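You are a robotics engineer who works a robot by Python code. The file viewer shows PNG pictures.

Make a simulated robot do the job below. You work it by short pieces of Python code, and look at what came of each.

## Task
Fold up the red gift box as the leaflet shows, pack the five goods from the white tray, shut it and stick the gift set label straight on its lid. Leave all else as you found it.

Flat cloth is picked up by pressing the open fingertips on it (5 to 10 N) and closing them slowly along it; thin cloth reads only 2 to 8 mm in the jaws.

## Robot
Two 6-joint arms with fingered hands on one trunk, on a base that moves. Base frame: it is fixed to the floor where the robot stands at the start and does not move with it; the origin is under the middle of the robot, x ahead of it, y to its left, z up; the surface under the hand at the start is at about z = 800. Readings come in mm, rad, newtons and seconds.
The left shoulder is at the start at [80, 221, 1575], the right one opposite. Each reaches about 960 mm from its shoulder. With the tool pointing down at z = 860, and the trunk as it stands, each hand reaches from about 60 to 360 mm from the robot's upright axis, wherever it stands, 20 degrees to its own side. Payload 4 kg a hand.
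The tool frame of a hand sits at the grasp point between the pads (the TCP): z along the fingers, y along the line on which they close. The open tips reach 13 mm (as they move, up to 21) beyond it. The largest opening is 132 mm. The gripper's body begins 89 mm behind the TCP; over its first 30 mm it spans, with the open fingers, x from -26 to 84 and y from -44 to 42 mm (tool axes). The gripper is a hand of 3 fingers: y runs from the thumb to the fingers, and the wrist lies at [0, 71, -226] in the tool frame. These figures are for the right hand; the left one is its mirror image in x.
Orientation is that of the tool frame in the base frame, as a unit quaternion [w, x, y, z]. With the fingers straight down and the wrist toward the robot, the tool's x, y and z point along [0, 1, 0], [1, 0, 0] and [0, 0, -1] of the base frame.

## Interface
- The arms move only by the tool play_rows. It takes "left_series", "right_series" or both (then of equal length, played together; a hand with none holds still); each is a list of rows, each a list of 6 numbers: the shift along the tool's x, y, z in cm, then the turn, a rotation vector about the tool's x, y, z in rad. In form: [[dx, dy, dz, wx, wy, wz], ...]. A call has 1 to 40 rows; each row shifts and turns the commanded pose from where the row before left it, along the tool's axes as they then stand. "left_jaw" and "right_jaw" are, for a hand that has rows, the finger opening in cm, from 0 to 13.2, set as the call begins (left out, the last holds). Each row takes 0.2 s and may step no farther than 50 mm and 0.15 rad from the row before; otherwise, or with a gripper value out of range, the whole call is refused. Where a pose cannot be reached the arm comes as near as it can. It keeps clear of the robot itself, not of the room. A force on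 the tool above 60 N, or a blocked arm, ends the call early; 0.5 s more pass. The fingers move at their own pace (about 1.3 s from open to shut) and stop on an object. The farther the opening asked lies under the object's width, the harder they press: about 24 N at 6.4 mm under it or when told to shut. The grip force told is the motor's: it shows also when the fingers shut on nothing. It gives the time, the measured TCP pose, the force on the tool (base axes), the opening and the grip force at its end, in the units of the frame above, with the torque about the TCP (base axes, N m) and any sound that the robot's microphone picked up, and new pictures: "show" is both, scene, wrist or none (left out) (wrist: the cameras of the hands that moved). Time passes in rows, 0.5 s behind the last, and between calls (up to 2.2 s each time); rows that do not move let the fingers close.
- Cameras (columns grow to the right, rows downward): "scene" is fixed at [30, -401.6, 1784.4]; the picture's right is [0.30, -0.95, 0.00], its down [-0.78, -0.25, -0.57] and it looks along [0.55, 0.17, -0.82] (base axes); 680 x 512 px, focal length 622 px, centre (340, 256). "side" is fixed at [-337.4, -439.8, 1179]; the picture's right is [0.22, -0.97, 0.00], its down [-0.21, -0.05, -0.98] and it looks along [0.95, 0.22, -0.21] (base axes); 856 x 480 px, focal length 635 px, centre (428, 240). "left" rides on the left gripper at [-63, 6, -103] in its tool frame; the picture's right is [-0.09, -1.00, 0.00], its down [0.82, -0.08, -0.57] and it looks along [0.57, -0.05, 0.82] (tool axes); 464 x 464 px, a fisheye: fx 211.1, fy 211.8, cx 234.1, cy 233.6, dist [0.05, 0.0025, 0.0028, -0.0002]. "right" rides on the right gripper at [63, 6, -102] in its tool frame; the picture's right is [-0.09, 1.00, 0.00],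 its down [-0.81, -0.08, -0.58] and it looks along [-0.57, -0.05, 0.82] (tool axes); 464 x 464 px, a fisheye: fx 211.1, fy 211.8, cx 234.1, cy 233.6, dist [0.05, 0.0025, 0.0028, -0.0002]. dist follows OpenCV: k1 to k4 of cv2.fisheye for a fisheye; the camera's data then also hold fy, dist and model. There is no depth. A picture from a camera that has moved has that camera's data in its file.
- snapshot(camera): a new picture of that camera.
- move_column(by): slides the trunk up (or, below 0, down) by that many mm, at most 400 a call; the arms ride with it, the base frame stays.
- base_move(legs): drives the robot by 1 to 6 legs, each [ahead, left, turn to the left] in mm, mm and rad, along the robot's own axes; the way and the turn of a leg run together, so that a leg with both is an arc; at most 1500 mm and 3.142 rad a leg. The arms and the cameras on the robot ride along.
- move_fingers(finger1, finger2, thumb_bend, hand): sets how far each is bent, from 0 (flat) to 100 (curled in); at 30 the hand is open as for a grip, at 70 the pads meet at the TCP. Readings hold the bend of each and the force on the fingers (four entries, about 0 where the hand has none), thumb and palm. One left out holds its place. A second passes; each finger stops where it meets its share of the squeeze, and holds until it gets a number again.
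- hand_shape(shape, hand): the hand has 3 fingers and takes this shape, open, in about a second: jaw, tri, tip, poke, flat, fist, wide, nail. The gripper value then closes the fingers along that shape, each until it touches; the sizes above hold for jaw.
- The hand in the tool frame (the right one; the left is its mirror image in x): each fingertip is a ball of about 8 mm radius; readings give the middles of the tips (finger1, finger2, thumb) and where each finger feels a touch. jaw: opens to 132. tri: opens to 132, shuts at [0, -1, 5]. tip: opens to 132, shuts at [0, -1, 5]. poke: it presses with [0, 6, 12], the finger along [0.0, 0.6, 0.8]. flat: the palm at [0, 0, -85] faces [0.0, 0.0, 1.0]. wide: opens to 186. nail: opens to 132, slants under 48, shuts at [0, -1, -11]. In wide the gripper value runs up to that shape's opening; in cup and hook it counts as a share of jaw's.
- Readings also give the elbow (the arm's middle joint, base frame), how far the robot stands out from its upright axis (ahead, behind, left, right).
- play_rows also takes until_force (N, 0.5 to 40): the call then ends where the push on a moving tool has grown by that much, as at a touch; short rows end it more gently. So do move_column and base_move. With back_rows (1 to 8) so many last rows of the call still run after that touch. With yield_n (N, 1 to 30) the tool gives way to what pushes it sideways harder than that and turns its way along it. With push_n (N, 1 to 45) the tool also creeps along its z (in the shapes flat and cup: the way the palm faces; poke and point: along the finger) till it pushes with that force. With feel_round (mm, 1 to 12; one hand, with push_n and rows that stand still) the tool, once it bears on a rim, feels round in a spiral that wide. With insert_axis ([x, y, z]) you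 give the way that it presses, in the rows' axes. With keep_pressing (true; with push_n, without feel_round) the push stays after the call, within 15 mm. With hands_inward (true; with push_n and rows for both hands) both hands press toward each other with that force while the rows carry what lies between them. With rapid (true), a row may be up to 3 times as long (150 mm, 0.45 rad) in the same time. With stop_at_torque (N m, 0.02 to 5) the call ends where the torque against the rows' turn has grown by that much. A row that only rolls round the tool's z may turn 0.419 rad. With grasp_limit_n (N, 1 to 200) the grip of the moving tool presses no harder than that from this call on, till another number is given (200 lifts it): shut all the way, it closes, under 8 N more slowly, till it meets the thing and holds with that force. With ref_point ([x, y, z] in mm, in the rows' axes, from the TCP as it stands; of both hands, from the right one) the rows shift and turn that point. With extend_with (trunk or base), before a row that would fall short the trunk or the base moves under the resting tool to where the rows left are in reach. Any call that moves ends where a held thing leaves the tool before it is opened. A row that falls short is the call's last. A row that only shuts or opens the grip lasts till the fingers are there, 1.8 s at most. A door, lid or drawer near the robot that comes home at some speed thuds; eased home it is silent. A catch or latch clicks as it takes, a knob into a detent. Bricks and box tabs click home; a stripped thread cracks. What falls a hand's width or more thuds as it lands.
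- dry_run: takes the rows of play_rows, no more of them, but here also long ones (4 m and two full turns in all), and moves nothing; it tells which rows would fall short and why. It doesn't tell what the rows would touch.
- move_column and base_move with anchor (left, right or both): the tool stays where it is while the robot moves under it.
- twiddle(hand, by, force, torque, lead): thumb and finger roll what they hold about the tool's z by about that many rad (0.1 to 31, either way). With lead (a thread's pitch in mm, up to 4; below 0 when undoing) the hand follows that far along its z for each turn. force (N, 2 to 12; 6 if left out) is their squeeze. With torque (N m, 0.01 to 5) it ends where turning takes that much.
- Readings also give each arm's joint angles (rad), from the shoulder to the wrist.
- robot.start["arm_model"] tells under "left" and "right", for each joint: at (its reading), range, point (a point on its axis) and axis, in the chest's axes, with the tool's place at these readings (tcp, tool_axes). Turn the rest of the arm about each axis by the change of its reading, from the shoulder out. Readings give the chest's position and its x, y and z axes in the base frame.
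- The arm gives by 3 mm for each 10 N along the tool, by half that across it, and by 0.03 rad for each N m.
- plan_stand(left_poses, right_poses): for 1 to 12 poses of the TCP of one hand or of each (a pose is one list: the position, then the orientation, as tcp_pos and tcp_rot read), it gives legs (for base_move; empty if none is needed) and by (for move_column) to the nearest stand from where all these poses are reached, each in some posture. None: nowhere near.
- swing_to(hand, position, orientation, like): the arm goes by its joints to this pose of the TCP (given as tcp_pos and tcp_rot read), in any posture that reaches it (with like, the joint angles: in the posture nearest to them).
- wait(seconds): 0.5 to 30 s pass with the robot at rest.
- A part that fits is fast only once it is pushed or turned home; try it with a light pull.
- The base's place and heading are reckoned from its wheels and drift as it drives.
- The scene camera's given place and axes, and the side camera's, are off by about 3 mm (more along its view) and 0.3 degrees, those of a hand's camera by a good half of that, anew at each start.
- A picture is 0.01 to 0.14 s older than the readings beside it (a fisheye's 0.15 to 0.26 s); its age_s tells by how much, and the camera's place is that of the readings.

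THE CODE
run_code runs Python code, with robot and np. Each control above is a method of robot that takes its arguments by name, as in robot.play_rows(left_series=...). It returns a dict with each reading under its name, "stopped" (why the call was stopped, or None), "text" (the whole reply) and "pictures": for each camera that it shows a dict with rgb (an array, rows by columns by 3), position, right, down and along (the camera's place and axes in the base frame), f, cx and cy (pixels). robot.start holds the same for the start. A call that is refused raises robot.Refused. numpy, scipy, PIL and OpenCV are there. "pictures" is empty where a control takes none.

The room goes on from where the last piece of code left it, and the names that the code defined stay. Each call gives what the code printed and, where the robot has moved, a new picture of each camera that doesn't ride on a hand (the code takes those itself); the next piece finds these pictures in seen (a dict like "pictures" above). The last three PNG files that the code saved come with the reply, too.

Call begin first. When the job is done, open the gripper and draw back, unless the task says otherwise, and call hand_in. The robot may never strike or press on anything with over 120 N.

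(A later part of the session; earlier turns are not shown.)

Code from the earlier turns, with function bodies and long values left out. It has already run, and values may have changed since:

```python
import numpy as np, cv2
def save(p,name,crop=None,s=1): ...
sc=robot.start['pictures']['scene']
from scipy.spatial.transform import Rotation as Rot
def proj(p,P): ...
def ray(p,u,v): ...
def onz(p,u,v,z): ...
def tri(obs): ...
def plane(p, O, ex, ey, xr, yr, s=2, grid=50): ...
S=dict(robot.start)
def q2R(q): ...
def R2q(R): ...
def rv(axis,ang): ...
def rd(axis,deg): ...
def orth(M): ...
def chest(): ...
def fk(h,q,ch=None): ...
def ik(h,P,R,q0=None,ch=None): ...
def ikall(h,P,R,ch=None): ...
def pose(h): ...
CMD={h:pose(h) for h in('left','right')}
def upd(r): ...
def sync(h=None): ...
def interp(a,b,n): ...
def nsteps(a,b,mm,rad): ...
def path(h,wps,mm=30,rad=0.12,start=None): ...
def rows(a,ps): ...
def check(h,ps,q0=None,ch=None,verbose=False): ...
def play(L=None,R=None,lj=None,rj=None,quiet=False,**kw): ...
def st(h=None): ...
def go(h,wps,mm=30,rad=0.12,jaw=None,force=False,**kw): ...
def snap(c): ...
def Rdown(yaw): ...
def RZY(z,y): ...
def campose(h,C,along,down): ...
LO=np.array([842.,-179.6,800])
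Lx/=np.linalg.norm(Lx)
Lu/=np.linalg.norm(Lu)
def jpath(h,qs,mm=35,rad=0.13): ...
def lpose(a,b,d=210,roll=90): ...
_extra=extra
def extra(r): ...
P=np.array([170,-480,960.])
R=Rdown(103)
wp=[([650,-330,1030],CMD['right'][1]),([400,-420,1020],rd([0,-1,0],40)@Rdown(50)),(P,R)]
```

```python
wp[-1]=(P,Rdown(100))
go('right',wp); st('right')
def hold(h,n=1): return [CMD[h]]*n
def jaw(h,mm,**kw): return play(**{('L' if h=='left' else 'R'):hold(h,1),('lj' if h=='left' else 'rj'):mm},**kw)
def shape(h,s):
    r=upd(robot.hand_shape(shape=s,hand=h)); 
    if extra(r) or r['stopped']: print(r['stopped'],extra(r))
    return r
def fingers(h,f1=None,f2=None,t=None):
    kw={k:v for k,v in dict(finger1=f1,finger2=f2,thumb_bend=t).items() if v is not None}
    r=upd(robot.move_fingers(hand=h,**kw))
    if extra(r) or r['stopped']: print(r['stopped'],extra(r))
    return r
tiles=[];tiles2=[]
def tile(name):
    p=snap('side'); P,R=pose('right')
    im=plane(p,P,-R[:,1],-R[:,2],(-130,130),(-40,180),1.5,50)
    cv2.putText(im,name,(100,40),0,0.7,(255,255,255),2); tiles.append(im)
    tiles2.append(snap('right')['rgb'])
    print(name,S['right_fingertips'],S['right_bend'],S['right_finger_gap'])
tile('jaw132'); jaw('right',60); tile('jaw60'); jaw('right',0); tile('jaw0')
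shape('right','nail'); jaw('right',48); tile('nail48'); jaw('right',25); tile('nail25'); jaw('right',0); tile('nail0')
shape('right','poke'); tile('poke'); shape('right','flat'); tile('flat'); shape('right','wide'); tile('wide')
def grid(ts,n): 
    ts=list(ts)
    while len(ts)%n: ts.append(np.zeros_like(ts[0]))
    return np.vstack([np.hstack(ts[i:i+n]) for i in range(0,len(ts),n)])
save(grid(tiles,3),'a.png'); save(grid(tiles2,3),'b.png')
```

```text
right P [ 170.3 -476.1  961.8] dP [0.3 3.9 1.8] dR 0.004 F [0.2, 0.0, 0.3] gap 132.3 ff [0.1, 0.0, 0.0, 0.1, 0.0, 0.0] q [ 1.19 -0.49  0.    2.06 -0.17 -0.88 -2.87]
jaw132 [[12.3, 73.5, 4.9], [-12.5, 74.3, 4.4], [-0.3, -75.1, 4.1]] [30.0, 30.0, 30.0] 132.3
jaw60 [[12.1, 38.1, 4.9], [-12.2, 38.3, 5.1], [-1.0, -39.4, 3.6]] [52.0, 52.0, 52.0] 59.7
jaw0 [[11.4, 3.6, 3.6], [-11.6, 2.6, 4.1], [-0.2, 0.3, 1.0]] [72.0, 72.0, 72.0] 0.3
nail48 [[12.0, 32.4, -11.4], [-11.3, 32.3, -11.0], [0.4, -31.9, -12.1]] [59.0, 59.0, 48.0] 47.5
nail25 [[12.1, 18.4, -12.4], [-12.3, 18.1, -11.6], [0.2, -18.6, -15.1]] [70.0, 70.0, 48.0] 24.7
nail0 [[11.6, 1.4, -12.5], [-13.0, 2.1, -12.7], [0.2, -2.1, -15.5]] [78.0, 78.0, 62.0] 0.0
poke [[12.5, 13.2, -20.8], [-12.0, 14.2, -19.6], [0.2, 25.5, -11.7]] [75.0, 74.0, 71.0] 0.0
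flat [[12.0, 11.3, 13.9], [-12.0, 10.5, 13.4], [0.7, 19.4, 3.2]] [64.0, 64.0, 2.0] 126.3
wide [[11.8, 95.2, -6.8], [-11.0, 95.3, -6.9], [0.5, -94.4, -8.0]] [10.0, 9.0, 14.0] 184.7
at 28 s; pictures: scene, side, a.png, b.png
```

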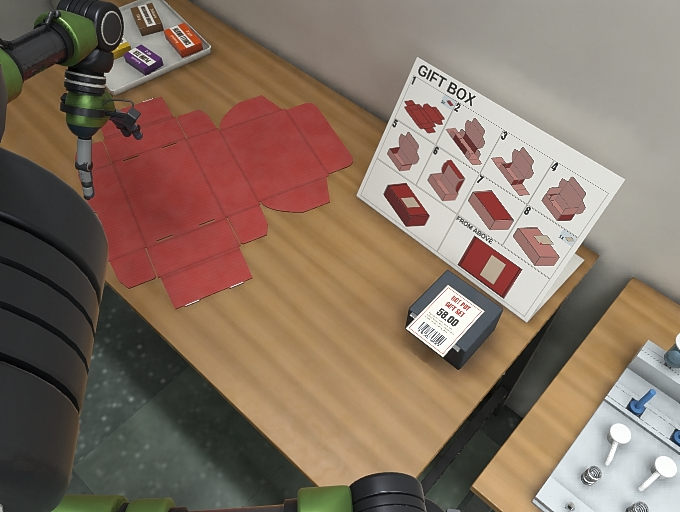

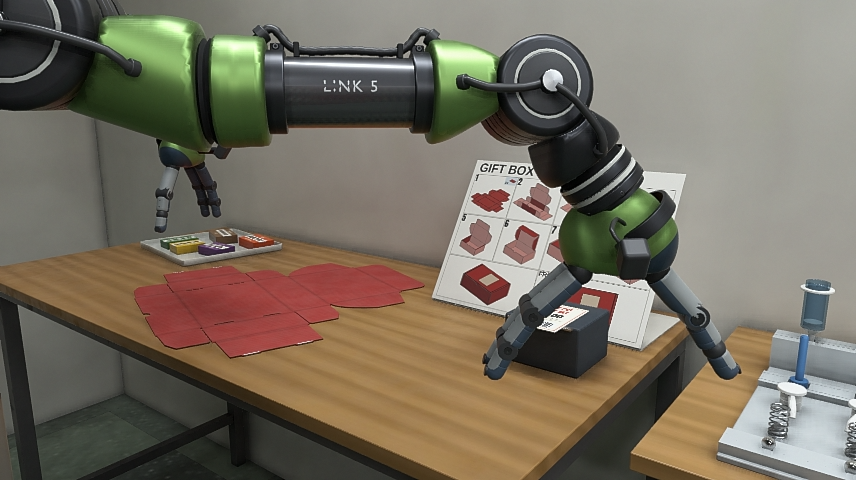

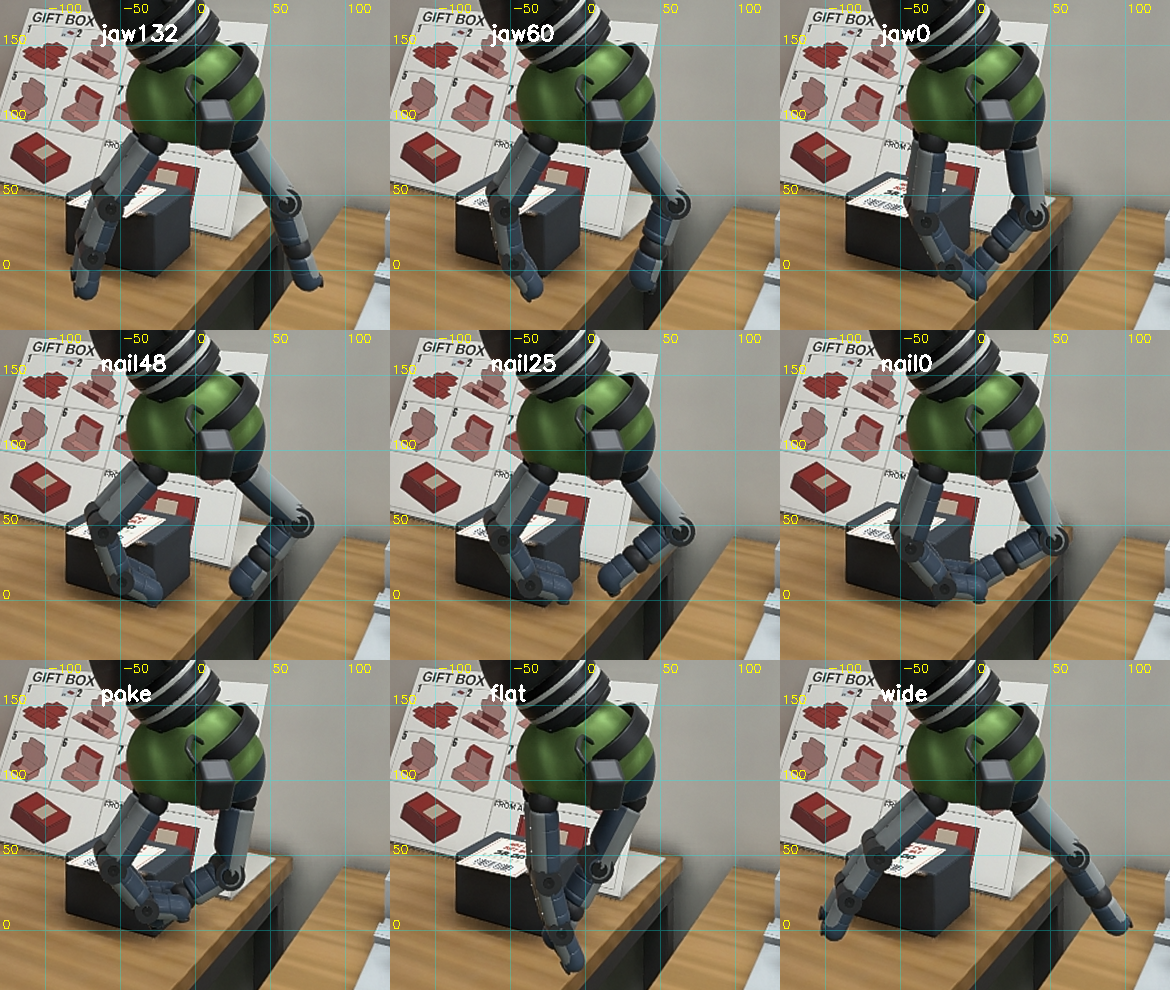

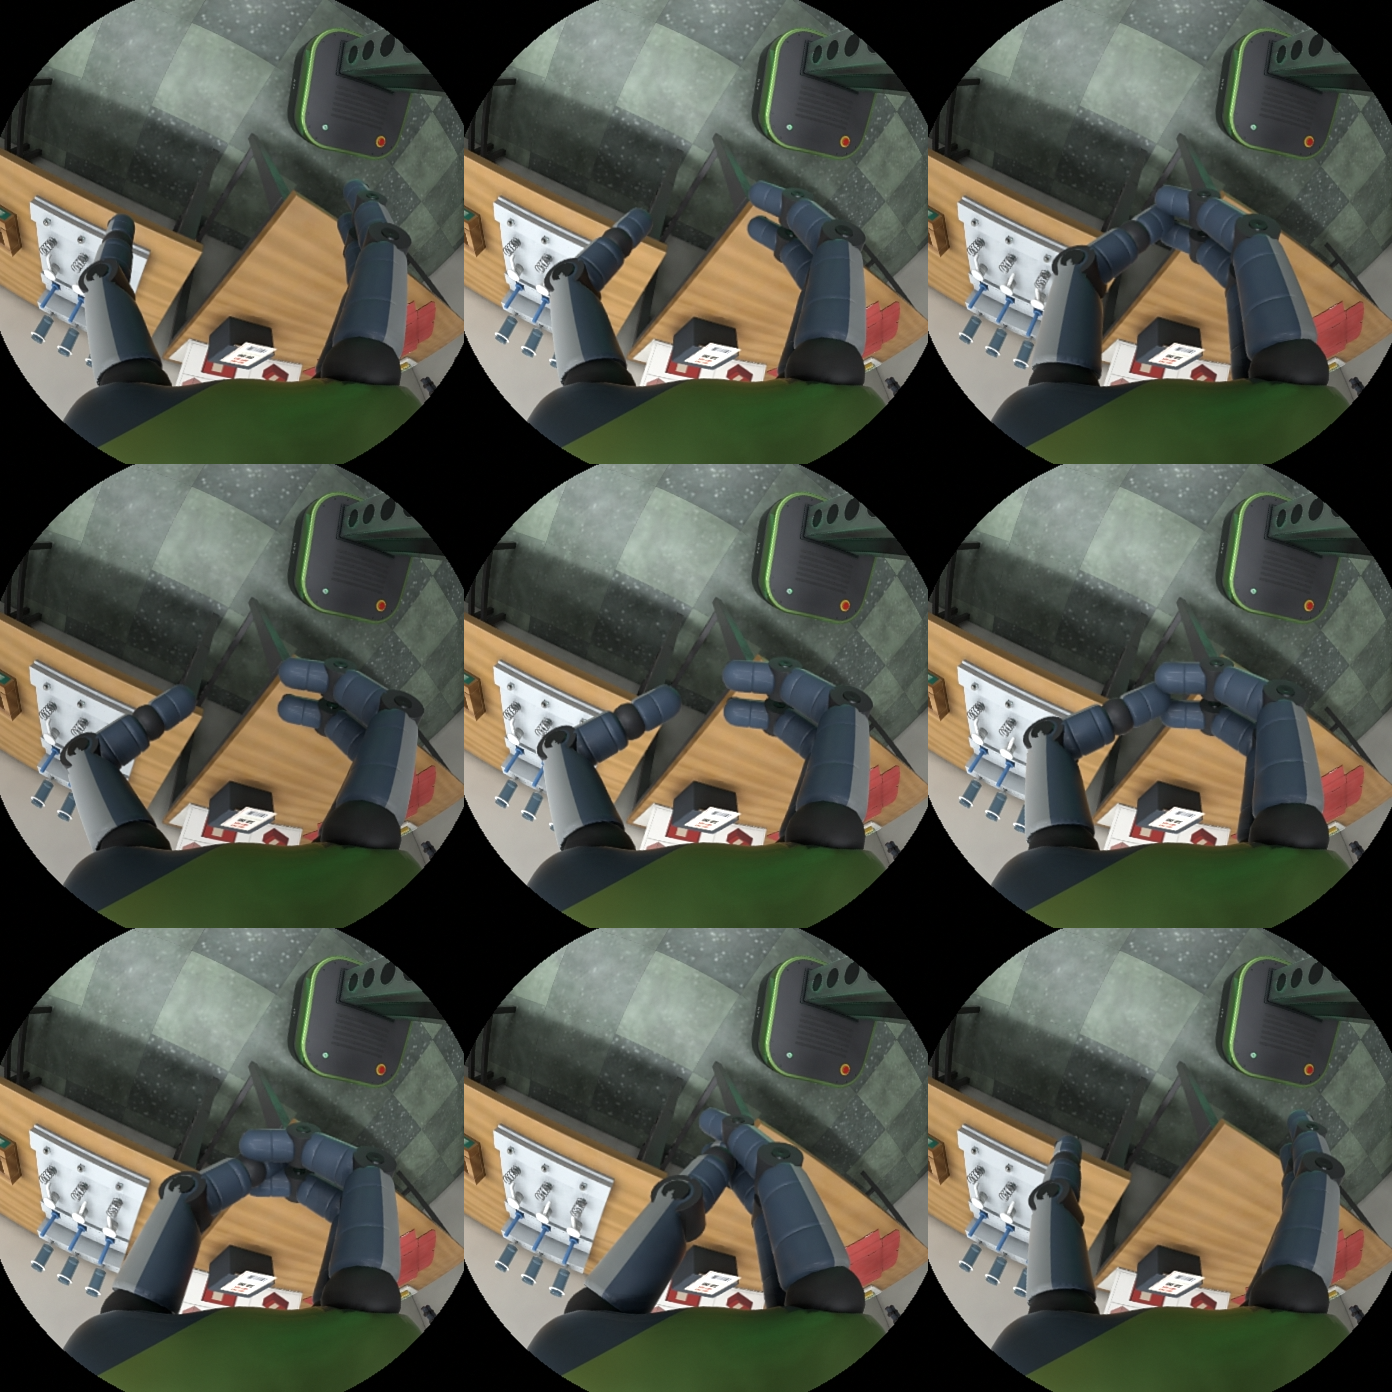

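```python
shape('right','jaw')
sR=ikall('right',np.array([450,-300,1000.]),Rdown(-120)); sL=ikall('left',np.array([450,300,1000.]),Rdown(120)); print(sR,sL)
qR=[s[0] for s in sR if s[0][5]<0][0]; qL=[s[0] for s in sL if s[0][5]<0][0]
pR=jpath('right',[qR]); pL=jpath('left',[qL])
print(len(pR),np.array([p[0] for p in pR[::4]])); print(len(pL),np.array([p[0] for p in pL[::3]]))
```

```text
[(array([ 0.4 , -0.04,  0.  ,  1.8 , -2.45,  1.64, -1.36]), np.float64(6.412971704972562e-13), np.float64(0.36990331232666107)), (array([ 0.4 , -0.04,  0.  ,  1.8 ,  0.69, -1.64,  1.79]), np.float64(1.932570183157611e-12), np.float64(0.36991230537197195))] [(array([ 0.39, -0.05,  0.  ,  1.81, -2.45,  1.63, -1.35]), np.float64(3.7579782242533015e-13), np.float64(0.37418120801251886)), (array([ 0.39, -0.05,  0.  ,  1.81,  0.69, -1.63,  1.79]), np.float64(1.0128891728707788e-12), np.float64(0.3741406328526864))]
37 [[ 191.78 -475.13  959.6 ]
 [ 276.18 -460.31  971.8 ]
 [ 349.02 -455.08  998.12]
 [ 405.18 -458.8  1025.55]
 [ 444.27 -465.96 1042.54]
 [ 468.47 -467.57 1043.32]
 [ 480.05 -454.4  1029.81]
 [ 480.2  -420.82 1010.54]
 [ 469.6  -367.22  997.14]
 [ 450.   -300.   1000.  ]]
18 [[631.68 220.51 974.76]
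 [629.78 258.02 954.35]
 [609.91 290.2  944.71]
 [575.39 312.03 945.08]
 [531.12 320.07 955.7 ]
 [482.49 312.93 977.86]]
at 29 s; pictures: scene, side
```

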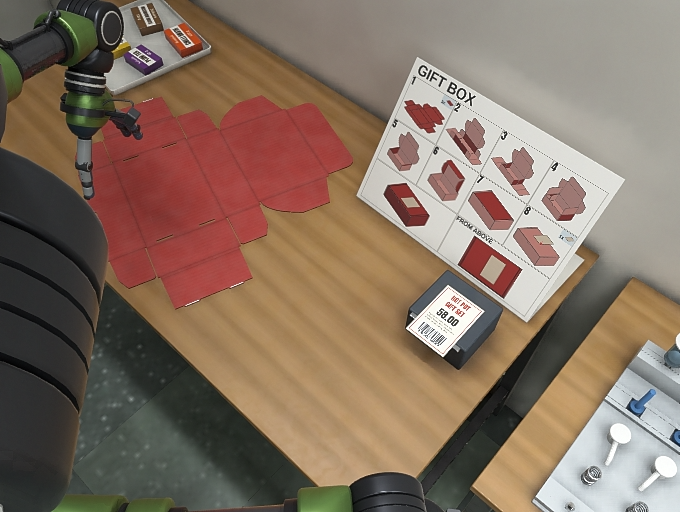

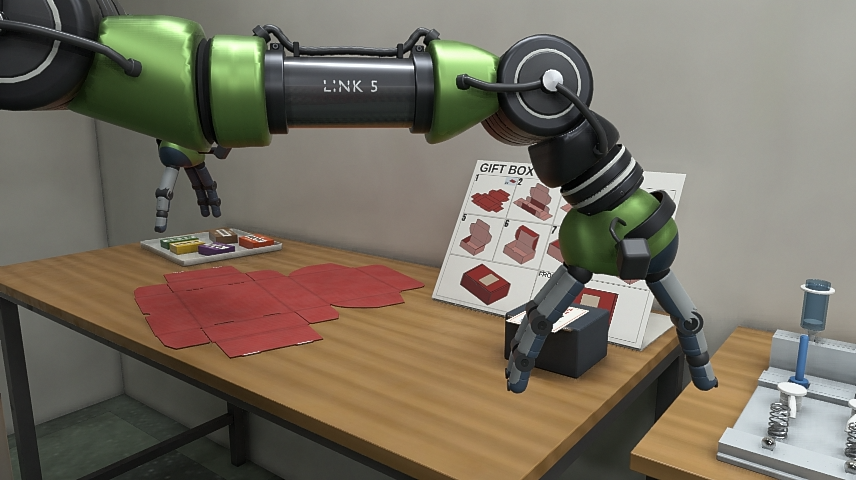

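```python
play(L=pL,R=pR); st()
EX=np.array([-np.sin(np.radians(24)),-np.cos(np.radians(24)),0]); EY=np.array([np.cos(np.radians(24)),-np.sin(np.radians(24)),0]); EZ=np.array([0,0,1.])
def T(x,y,z): return x*EX+y*EY+z*EZ
def Ti(p): return np.array([p@EX,p@EY,p[2]])
def drive(legs,**kw):
    r=upd(robot.base_move(legs=legs,**kw)); print(r['stopped'],extra(r),S['robot x, y, heading'],Ti(np.r_[S['robot x, y, heading'][:2],0])); sync(); return r
def column(by,**kw):
    r=upd(robot.move_column(by=by,**kw)); print(r['stopped'],extra(r),S['chest position']); sync(); return r
def drive_to(x,y,head=-24,**kw):
    X,Y,H=S['robot x, y, heading']; d=T(x,y,0)-[X,Y,0]; d=rv(EZ,-H)@d
    legs=[[float(d[0]),float(d[1]),0.]]
    dh=np.radians(head)-H
    if abs(dh)>0.02: legs.append([0.,0.,float(dh)])
    return drive(legs,**kw)
drive_to(-440,-30)
drive_to(-440,60); st()
```

```text
left P [ 447.7  301.1 1002. ] dP [-2.3  1.1  2. ] dR 0.002 F [0.2, -0.8, 0.6] gap 131.7 ff [0.1, 0.0, 0.0, 0.0, 0.0, 0.0] q [ 0.4  -0.06  0.    1.83  0.69 -1.64  1.79]
right P [ 448.3 -298.6 1001.4] dP [-1.7  1.4  1.4] dR 0.003 F [0.6, -0.3, -0.7] gap 131.9 ff [0.1, 0.0, 0.0, 0.0, 0.0, 0.0] q [ 0.4  -0.06  0.    1.83  0.69 -1.64  1.79]
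None [] [164.2, 409.3, -0.423] [-440.7   -16.47    0.  ]
None [] [228.2, 379.8, -0.42] [-439.78   53.99    0.  ]
left P [ 759.   472.5 1002. ] dP [0. 0. 0.] dR 0.0 F [-1.0, -0.8, 0.0] gap 131.7 ff [0.1, 0.1, 0.1, 0.1, 0.1, 0.0] q [ 0.41 -0.06  0.    1.83  0.69 -1.64  1.79]
right P [ 514.7  -75.3 1003.5] dP [0. 0. 0.] dR 0.0 F [0.0, 0.2, -0.4] gap 131.9 ff [0.0, 0.1, 0.0, 0.1, 0.0, 0.0] q [ 0.4  -0.06  0.    1.83  0.69 -1.64  1.79]
at 44 s; pictures: scene, side
```

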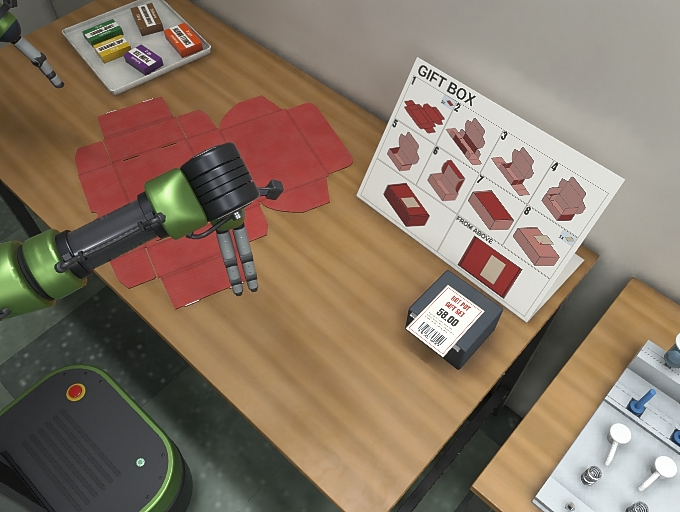

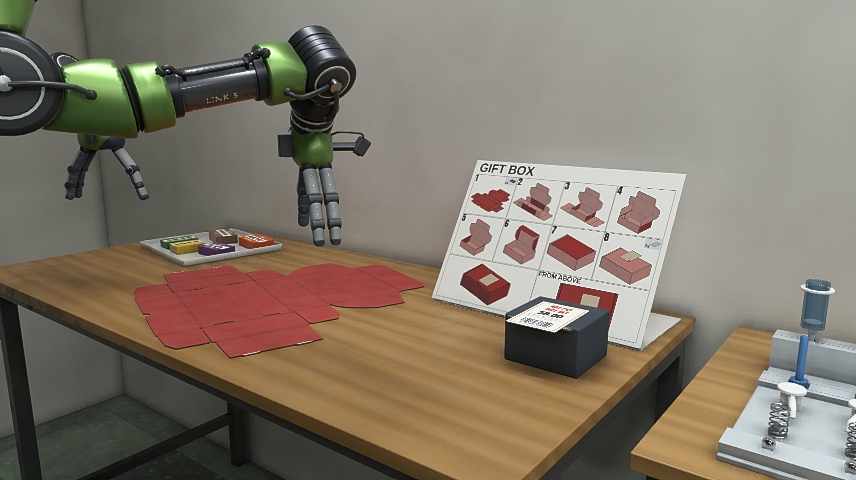

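```python
MW=np.stack([EX,EY,EZ])
X_,Y_,Z_=np.eye(3)
def pose(h): return MW@np.array(S[h+'_tcp_pos']),MW@q2R(S[h+'_tcp_rot'])
def chest(): return MW@np.array(S['chest position']),MW@orth(np.array(S['chest axes']).T)
def force(h): return MW@np.array(S[h+'_wrist_force'])
def tips(h):
    P,R=pose(h); return P+np.array(S[h+'_fingertips'])@R.T
FIX={'scene':(np.zeros(3),np.eye(3)),'side':(np.zeros(3),np.eye(3))}
def W(p,name=None):
    p=dict(p)
    for k in('position','right','down','along'): p[k]=MW@np.array(p[k])
    if name in FIX:
        dp,dR=FIX[name]; p['position']=p['position']+dp
        for k in('right','down','along'): p[k]=dR@p[k]
    return p
def snap(c): return W(robot.snapshot(camera=c)['pictures'][c],c)
def Rd(a): return RZY([0,0,-1],[np.cos(np.radians(a)),np.sin(np.radians(a)),0])
def st(h=None):
    for k in ([h] if h else ['left','right']):
        P,R=pose(k)
        print(k,'P',P,'dP',P-CMD[k][0],'dR',round(Rot.from_matrix(R@CMD[k][1].T).magnitude(),3),'F',force(k),'gap',S[k+'_finger_gap'],'ff',S[k+'_finger forces'],'q',np.array(S[k+'_joint angles']))
def both(Lw=None,Rw=None,mm=30,rad=0.12,**kw):
    a={}
    for h,w,k in(('left',Lw,'L'),('right',Rw,'R')):
        if w:
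            a[k]=path(h,w,mm,rad); c=check(h,a[k])
            if c['err']>3 or c['jump']>0.8: raise RuntimeError((h,'bad path',c))
    return play(**a,**kw)
sync(); st(); print(chest())
both([([-620,500,960],rd(X_,25)@Rd(200))],[([-320,500,960],rd(X_,25)@Rd(-20))]); st()
pL=snap('left');pR=snap('right')
save(plane(pL,[0,0,803],X_,Y_,(-850,-150),(330,1030),1.7),'a.png')
save(plane(pR,[0,0,803],X_,Y_,(-850,-150),(330,1030),1.7),'b.png')
save(plane(W(sc),[0,0,803],X_,Y_,(-850,-150),(330,1030),1.7),'c.png')
```

```text
left P [-740.36  501.2  1002.  ] dP [0. 0. 0.] dR 0.0 F [ 1.14 -0.59  0.  ] gap 131.7 ff [0.1, 0.1, 0.1, 0.1, 0.1, 0.0] q [ 0.41 -0.06  0.    1.83  0.69 -1.64  1.79]
right P [-140.56  500.83 1003.5 ] dP [0. 0. 0.] dR 0.0 F [-0.18 -0.08 -0.4 ] gap 131.9 ff [0.0, 0.1, 0.0, 0.1, 0.0, 0.0] q [ 0.4  -0.06  0.    1.83  0.69 -1.64  1.79]
(array([-441.64,   53.49, 1574.6 ]), array([[ 0., -1., -0.],
       [ 1.,  0., -0.],
       [ 0., -0.,  1.]]))
left P [-619.35  503.52  961.5 ] dP [0.65 3.52 1.5 ] dR 0.006 F [0.72 0.1  0.3 ] gap 131.7 ff [0.0, 0.0, 0.0, 0.0, 0.0, 0.1] q [ 0.1  -0.34  0.    1.87  0.84 -1.07  1.42]
right P [-319.    500.63  957.5 ] dP [ 1.    0.63 -2.5 ] dR 0.003 F [-0.73 -0.33 -0.7 ] gap 131.9 ff [0.1, 0.0, 0.0, 0.0, 0.0, 0.0] q [-0.14 -0.34  0.    1.86  0.74 -0.89  1.61]
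at 46 s; pictures: scene, side, a.png, b.png, c.png
```

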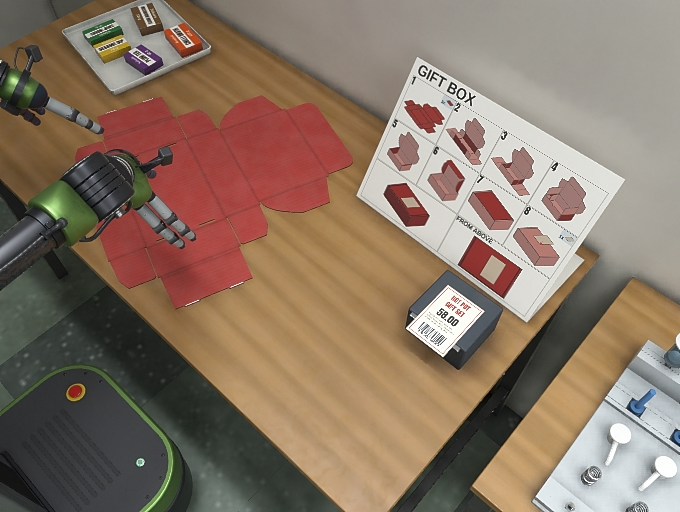

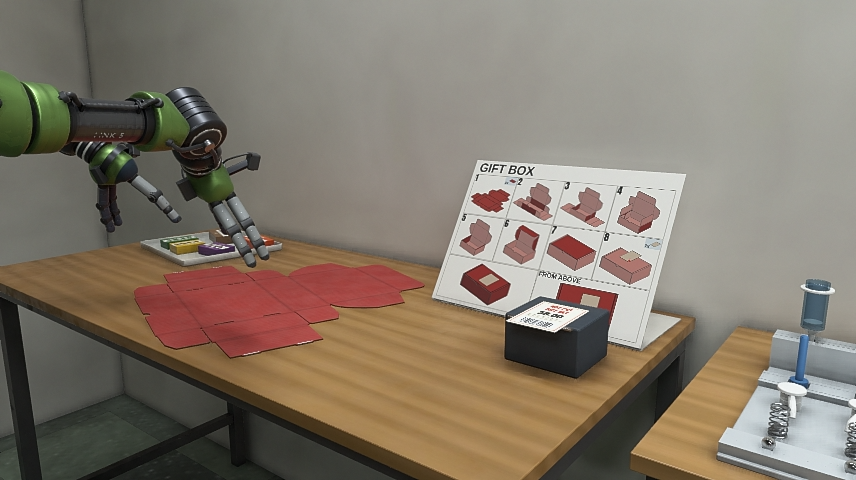

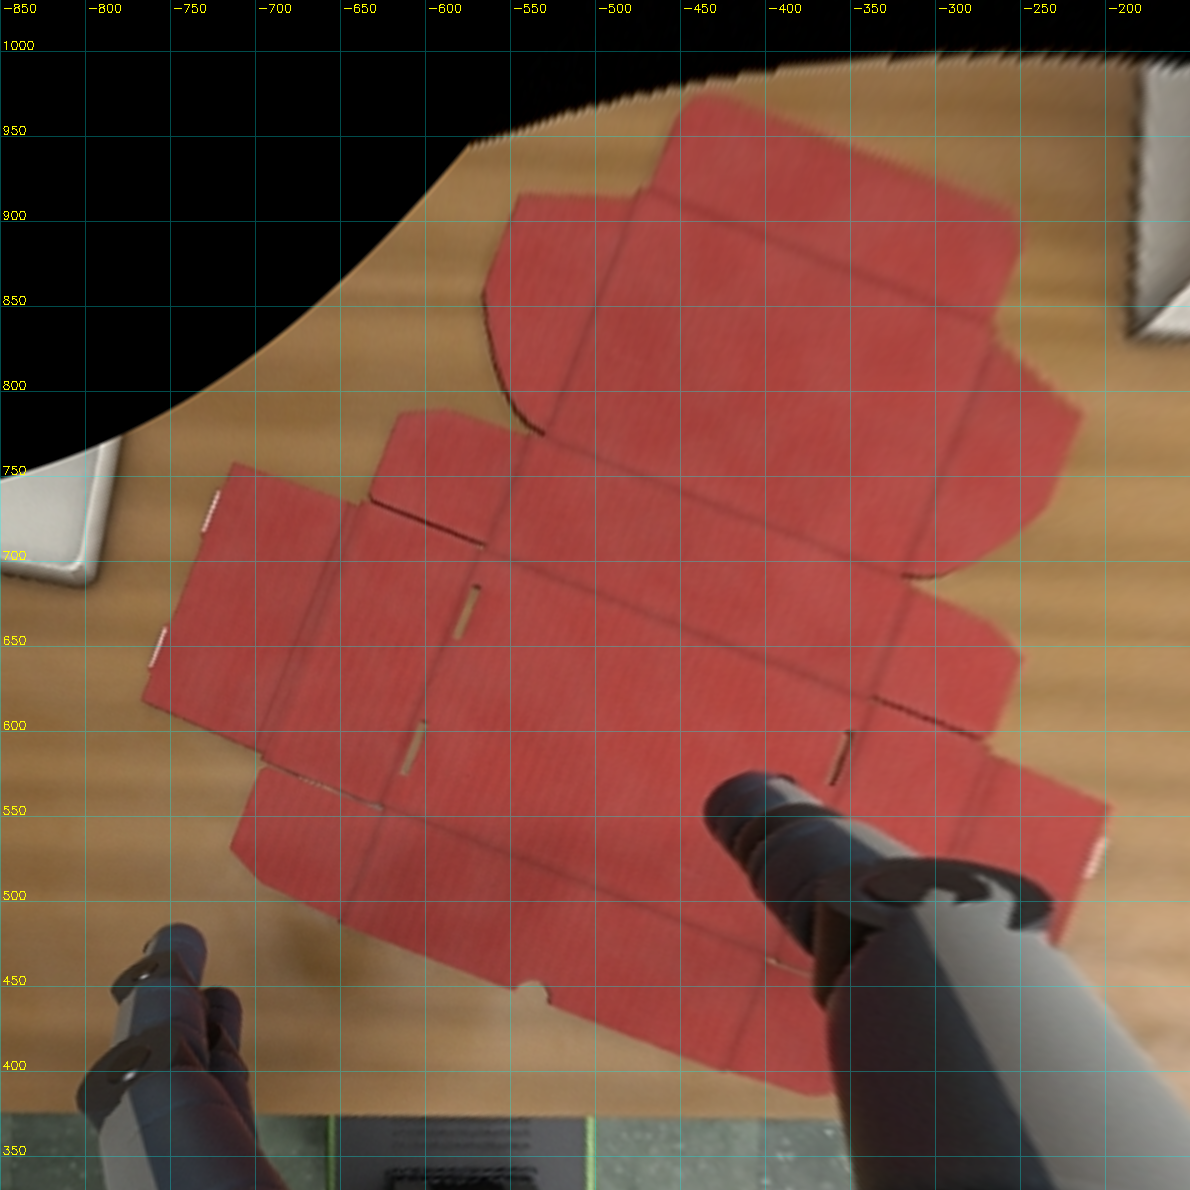

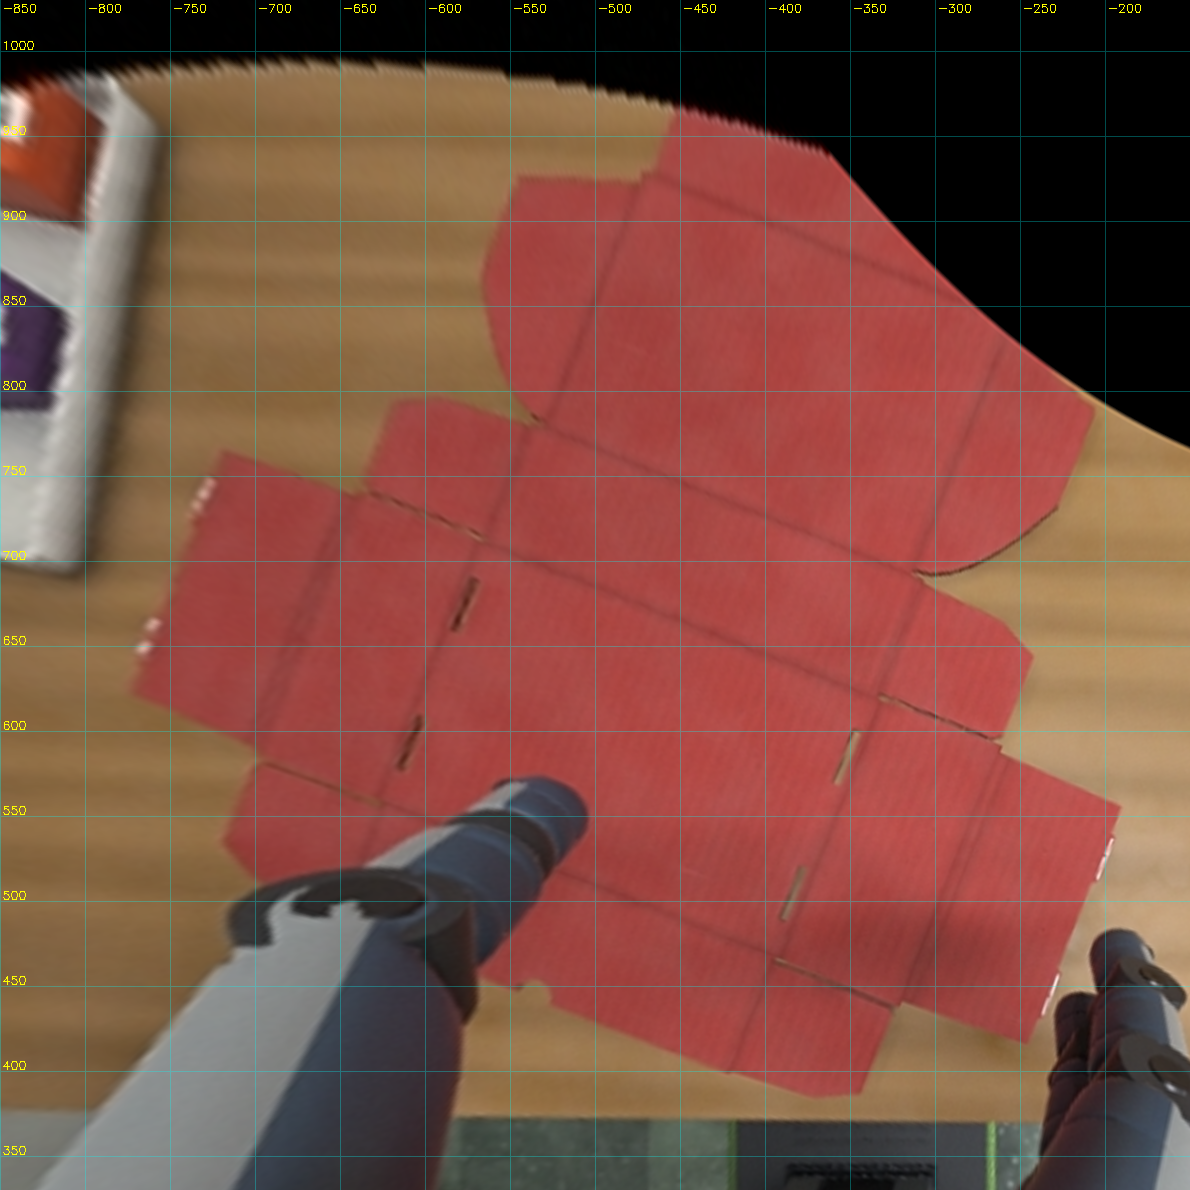

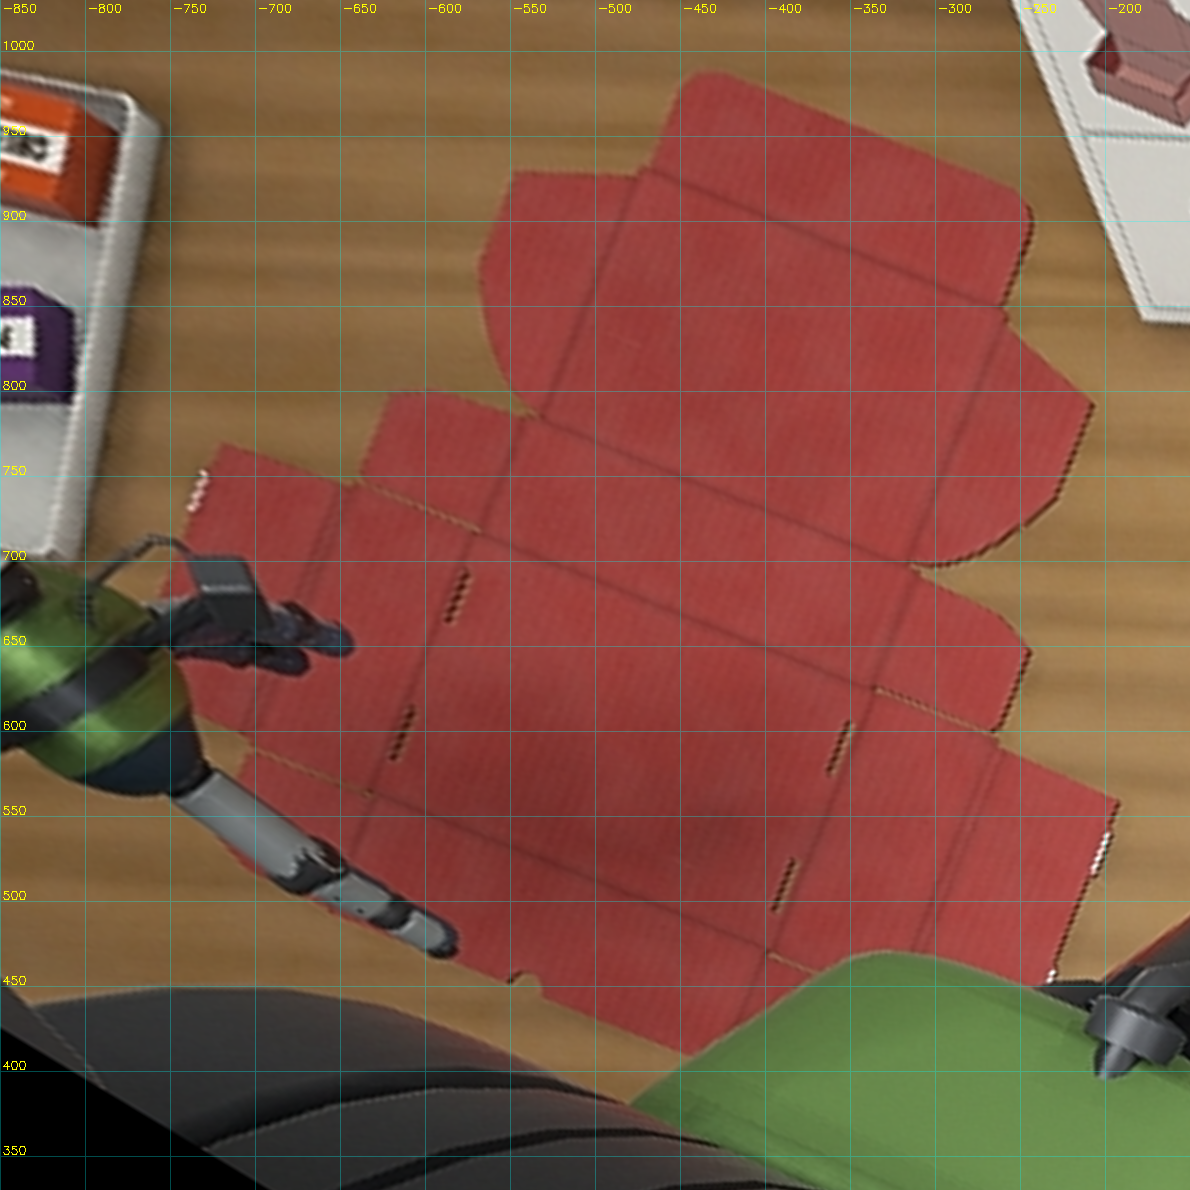

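```python
both([([-720,480,1020],rd(X_,10)@Rd(200))],[([-400,540,980],Rd(-21))])
column(-60)
go('right',[([-482,587,850],Rd(-21))]); st('right')
def touch(h,d,dist,f=3,step=3,**kw):
    P,R=CMD[h]; d=np.asarray(d,float); d/=np.linalg.norm(d)
    r=play(**{('L' if h=='left' else 'R'):path(h,[(P+d*dist,R)],step)},until_force=f,**kw)
    return r
touch('right',-Z_,45,3); st('right'); print(tips('right'))
```

```text
None [] [233.1, 380.4, 1514.4]
right P [-481.13  584.    847.6 ] dP [ 0.87 -3.   -2.4 ] dR 0.005 F [-0.08  0.18 -0.5 ] gap 131.9 ff [0.0, 0.0, 0.0, 0.1, 0.1, 0.0] q [-0.44  0.26  0.    1.16  0.57 -0.96  2.15]
  >> stopped in row 13 (right hand): the force on the tool changed by as much as was asked; the commanded pose now lies on the row's line, as far along as the tool got ["stopped in row 13 (right hand): the force on the tool changed by as much as was asked; the commanded pose now lies on the row's line, as far along as the tool got"]
right P [-482.38  587.05  816.5 ] dP [0. 0. 0.] dR 0.0 F [ 0.34 -1.49  2.6 ] gap 131.7 ff [0.2, 0.2, 0.0, 0.0, 1.1, 0.0] q [-0.44  0.3   0.    1.    0.62 -0.87  2.07]
[[-408.72  571.33  811.86]
 [-417.29  548.91  811.68]
 [-552.56  614.32  813.08]]
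at 54 s; pictures: scene, side
```

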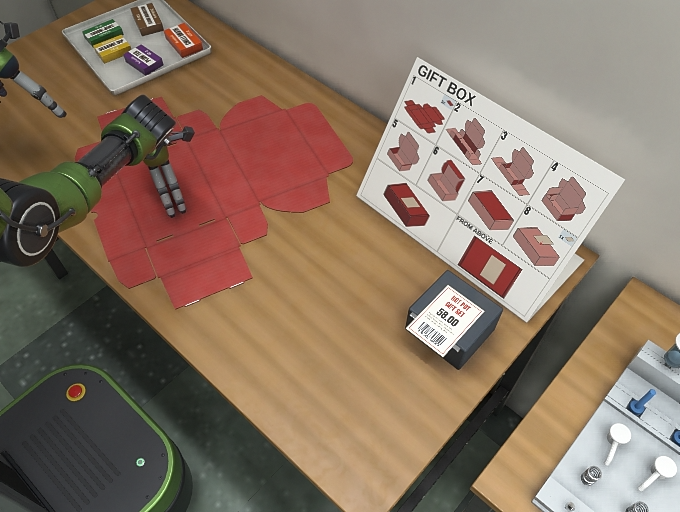

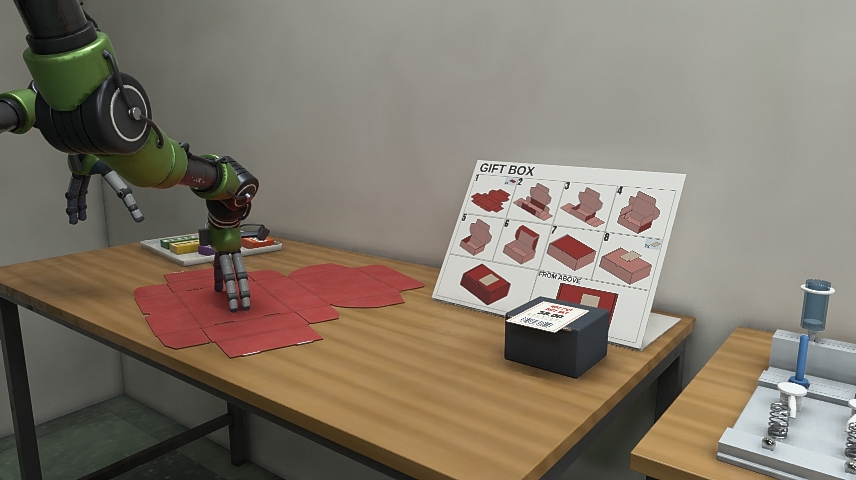

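```python
def extra(r): return [l[:230] for l in _extra(r) if 'joints allow a turn' not in l and l!=r['stopped']]
play(R=hold('right',4),push_n=7); st('right')
P,R=CMD['right']
play(R=path('right',[([-440,500,P[2]],Rd(0))],6,0.03),push_n=7); st('right')
sync('right'); P,R=CMD['right']
go('right',[(P+[0,0,30],Rd(0)),([-300,470,980],rd(X_,25)@Rd(-10))]); st('right')
pR=snap('right')
save(plane(pR,[-440,500,803.3],X_,Y_,(-320,320),(-190,430),2),'a.png')
```

```text
right P [-483.4   585.17  814.2 ] dP [-1.02 -1.88 -2.3 ] dR 0.002 F [-0.29 -0.57  6.1 ] gap 132.0 ff [1.5, 2.2, 0.1, 0.1, 3.1, 0.0] q [-0.44  0.3   0.    1.    0.62 -0.86  2.06]
right P [-441.12  499.79  813.7 ] dP [-1.12 -0.21 -2.8 ] dR 0.009 F [-3.21  1.31  7.1 ] gap 132.0 ff [2.6, 3.3, 0.1, 0.0, 2.0, 0.0] q [-0.4   0.07  0.    1.31  0.7  -1.17  1.75]
right P [-299.22  472.66  977.9 ] dP [ 0.78  2.66 -2.1 ] dR 0.012 F [ 0.49 -1.1   0.8 ] gap 131.2 ff [0.1, 0.0, 0.0, 0.0, 0.0, 0.0] q [-0.04 -0.4   0.    2.15  0.71 -1.25  1.58]
at 62 s; pictures: scene, side, a.png
```

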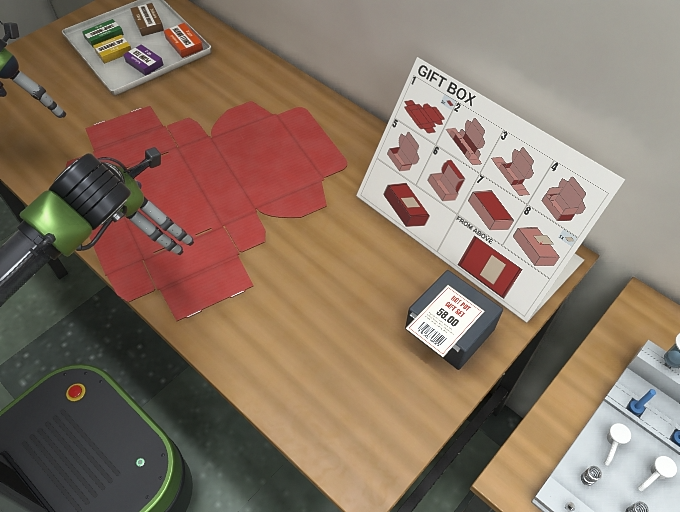

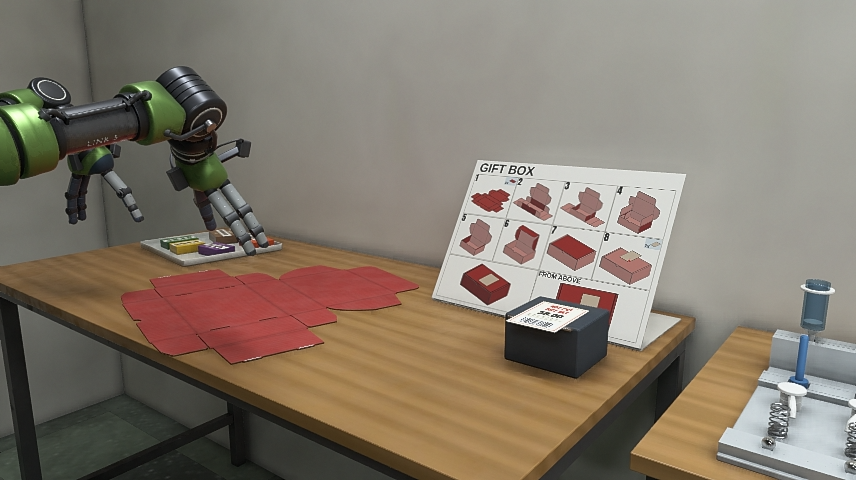

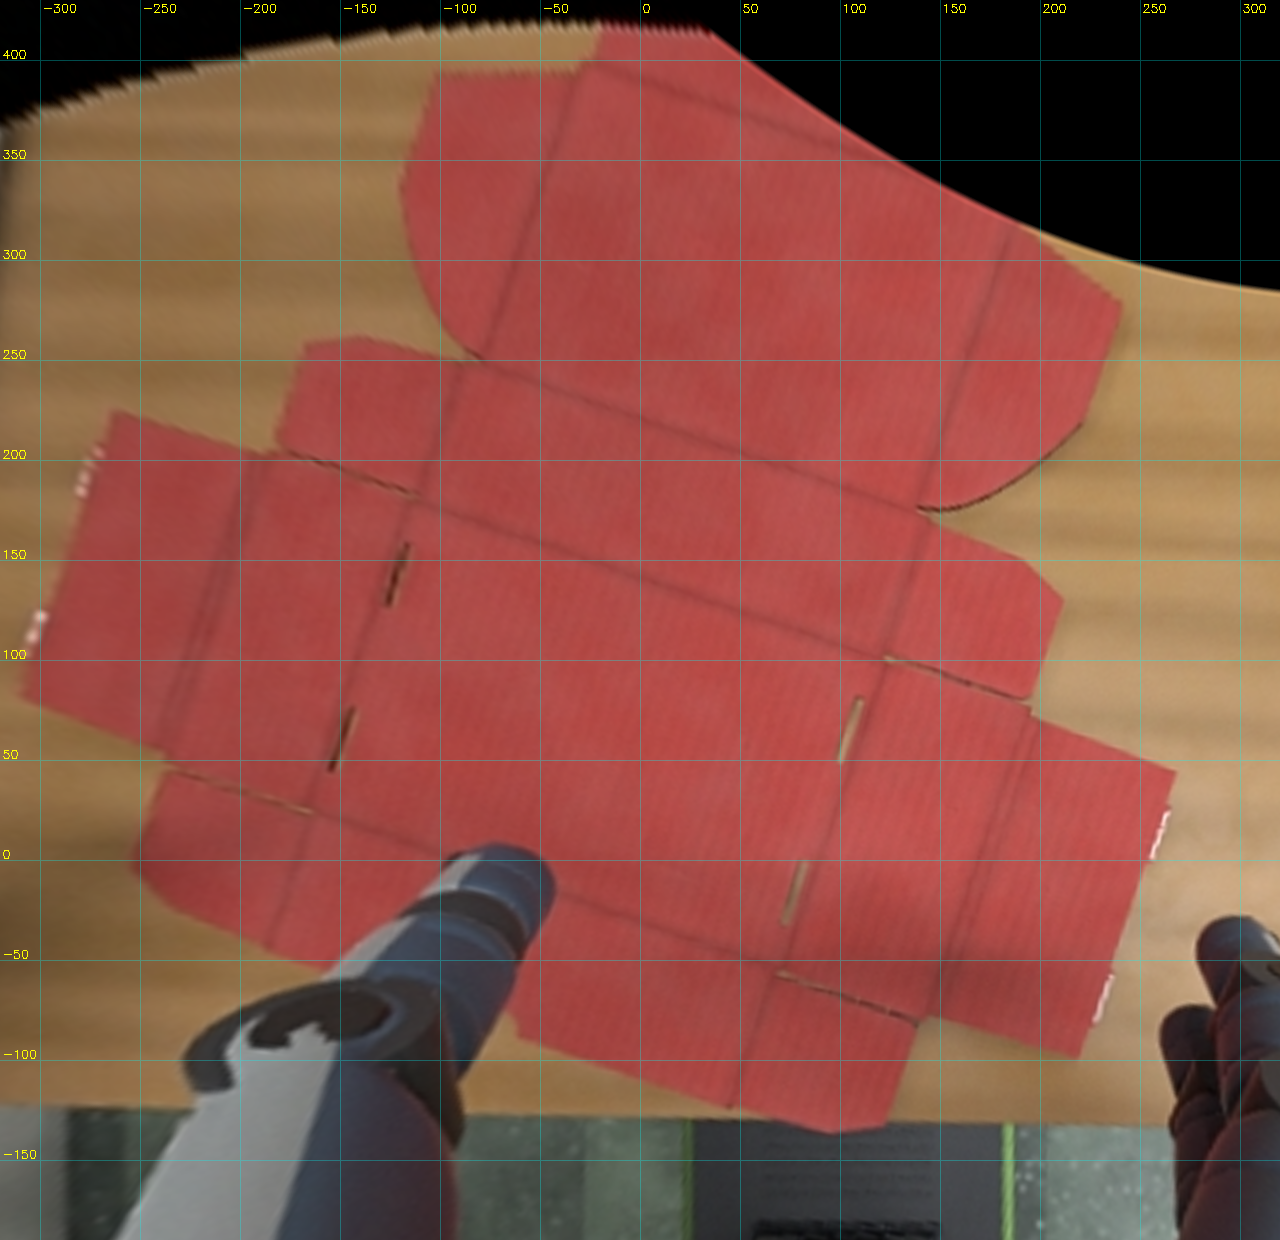

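```python
shape('right','wide')
go('right',[([-465,563,830],Rd(-19))]); touch('right',-Z_,40,3); st('right'); print(tips('right'))
play(R=hold('right',4),push_n=8); st('right')
P,R=CMD['right']
play(R=path('right',[([-440,500,P[2]],Rd(0))],6,0.03),push_n=8); st('right')
sync('right'); P,R=CMD['right']
go('right',[(P+[0,0,30],Rd(0)),([-300,470,980],rd(X_,25)@Rd(-10))]); st('right')
pR=snap('right')
save(plane(pR,[-440,500,803.3],X_,Y_,(-320,320),(-190,430),2),'a.png')
```

```text
>> stopped in row 13 (right hand): the force on the tool changed by as much as was asked; the commanded pose now lies on the row's line, as far along as the tool got []
right P [-463.6   562.57  797.8 ] dP [0. 0. 0.] dR 0.0 F [-0.3  -0.79  0.8 ] gap 185.4 ff [0.1, 0.1, 0.0, 0.0, 0.6, 0.1] q [-0.41  0.24  0.    1.04  0.66 -0.89  1.99]
[[-361.87  540.11  810.71]
 [-370.54  517.18  811.01]
 [-561.53  596.13  811.99]]
right P [-466.07  562.46  796.9 ] dP [-2.47 -0.11 -0.9 ] dR 0.002 F [ 0.4  -0.15  8.5 ] gap 184.9 ff [1.8, 2.9, 0.1, 0.0, 3.4, 0.0] q [-0.42  0.24  0.    1.03  0.67 -0.88  1.98]
right P [-442.97  501.48  796.3 ] dP [-2.97  1.48 -1.5 ] dR 0.005 F [-0.26  3.28  5.8 ] gap 186.0 ff [1.0, 2.9, 0.1, 0.1, 2.6, 0.1] q [-0.4   0.1   0.    1.22  0.72 -1.12  1.71]
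right P [-296.39  469.76  978.3 ] dP [ 3.61 -0.24 -1.7 ] dR 0.012 F [ 0.74 -0.44 -0.4 ] gap 184.9 ff [0.0, 0.0, 0.0, 0.0, 0.1, 0.1] q [-0.03 -0.41  0.    2.15  0.72 -1.25  1.55]
at 75 s; pictures: scene, side, a.png
```

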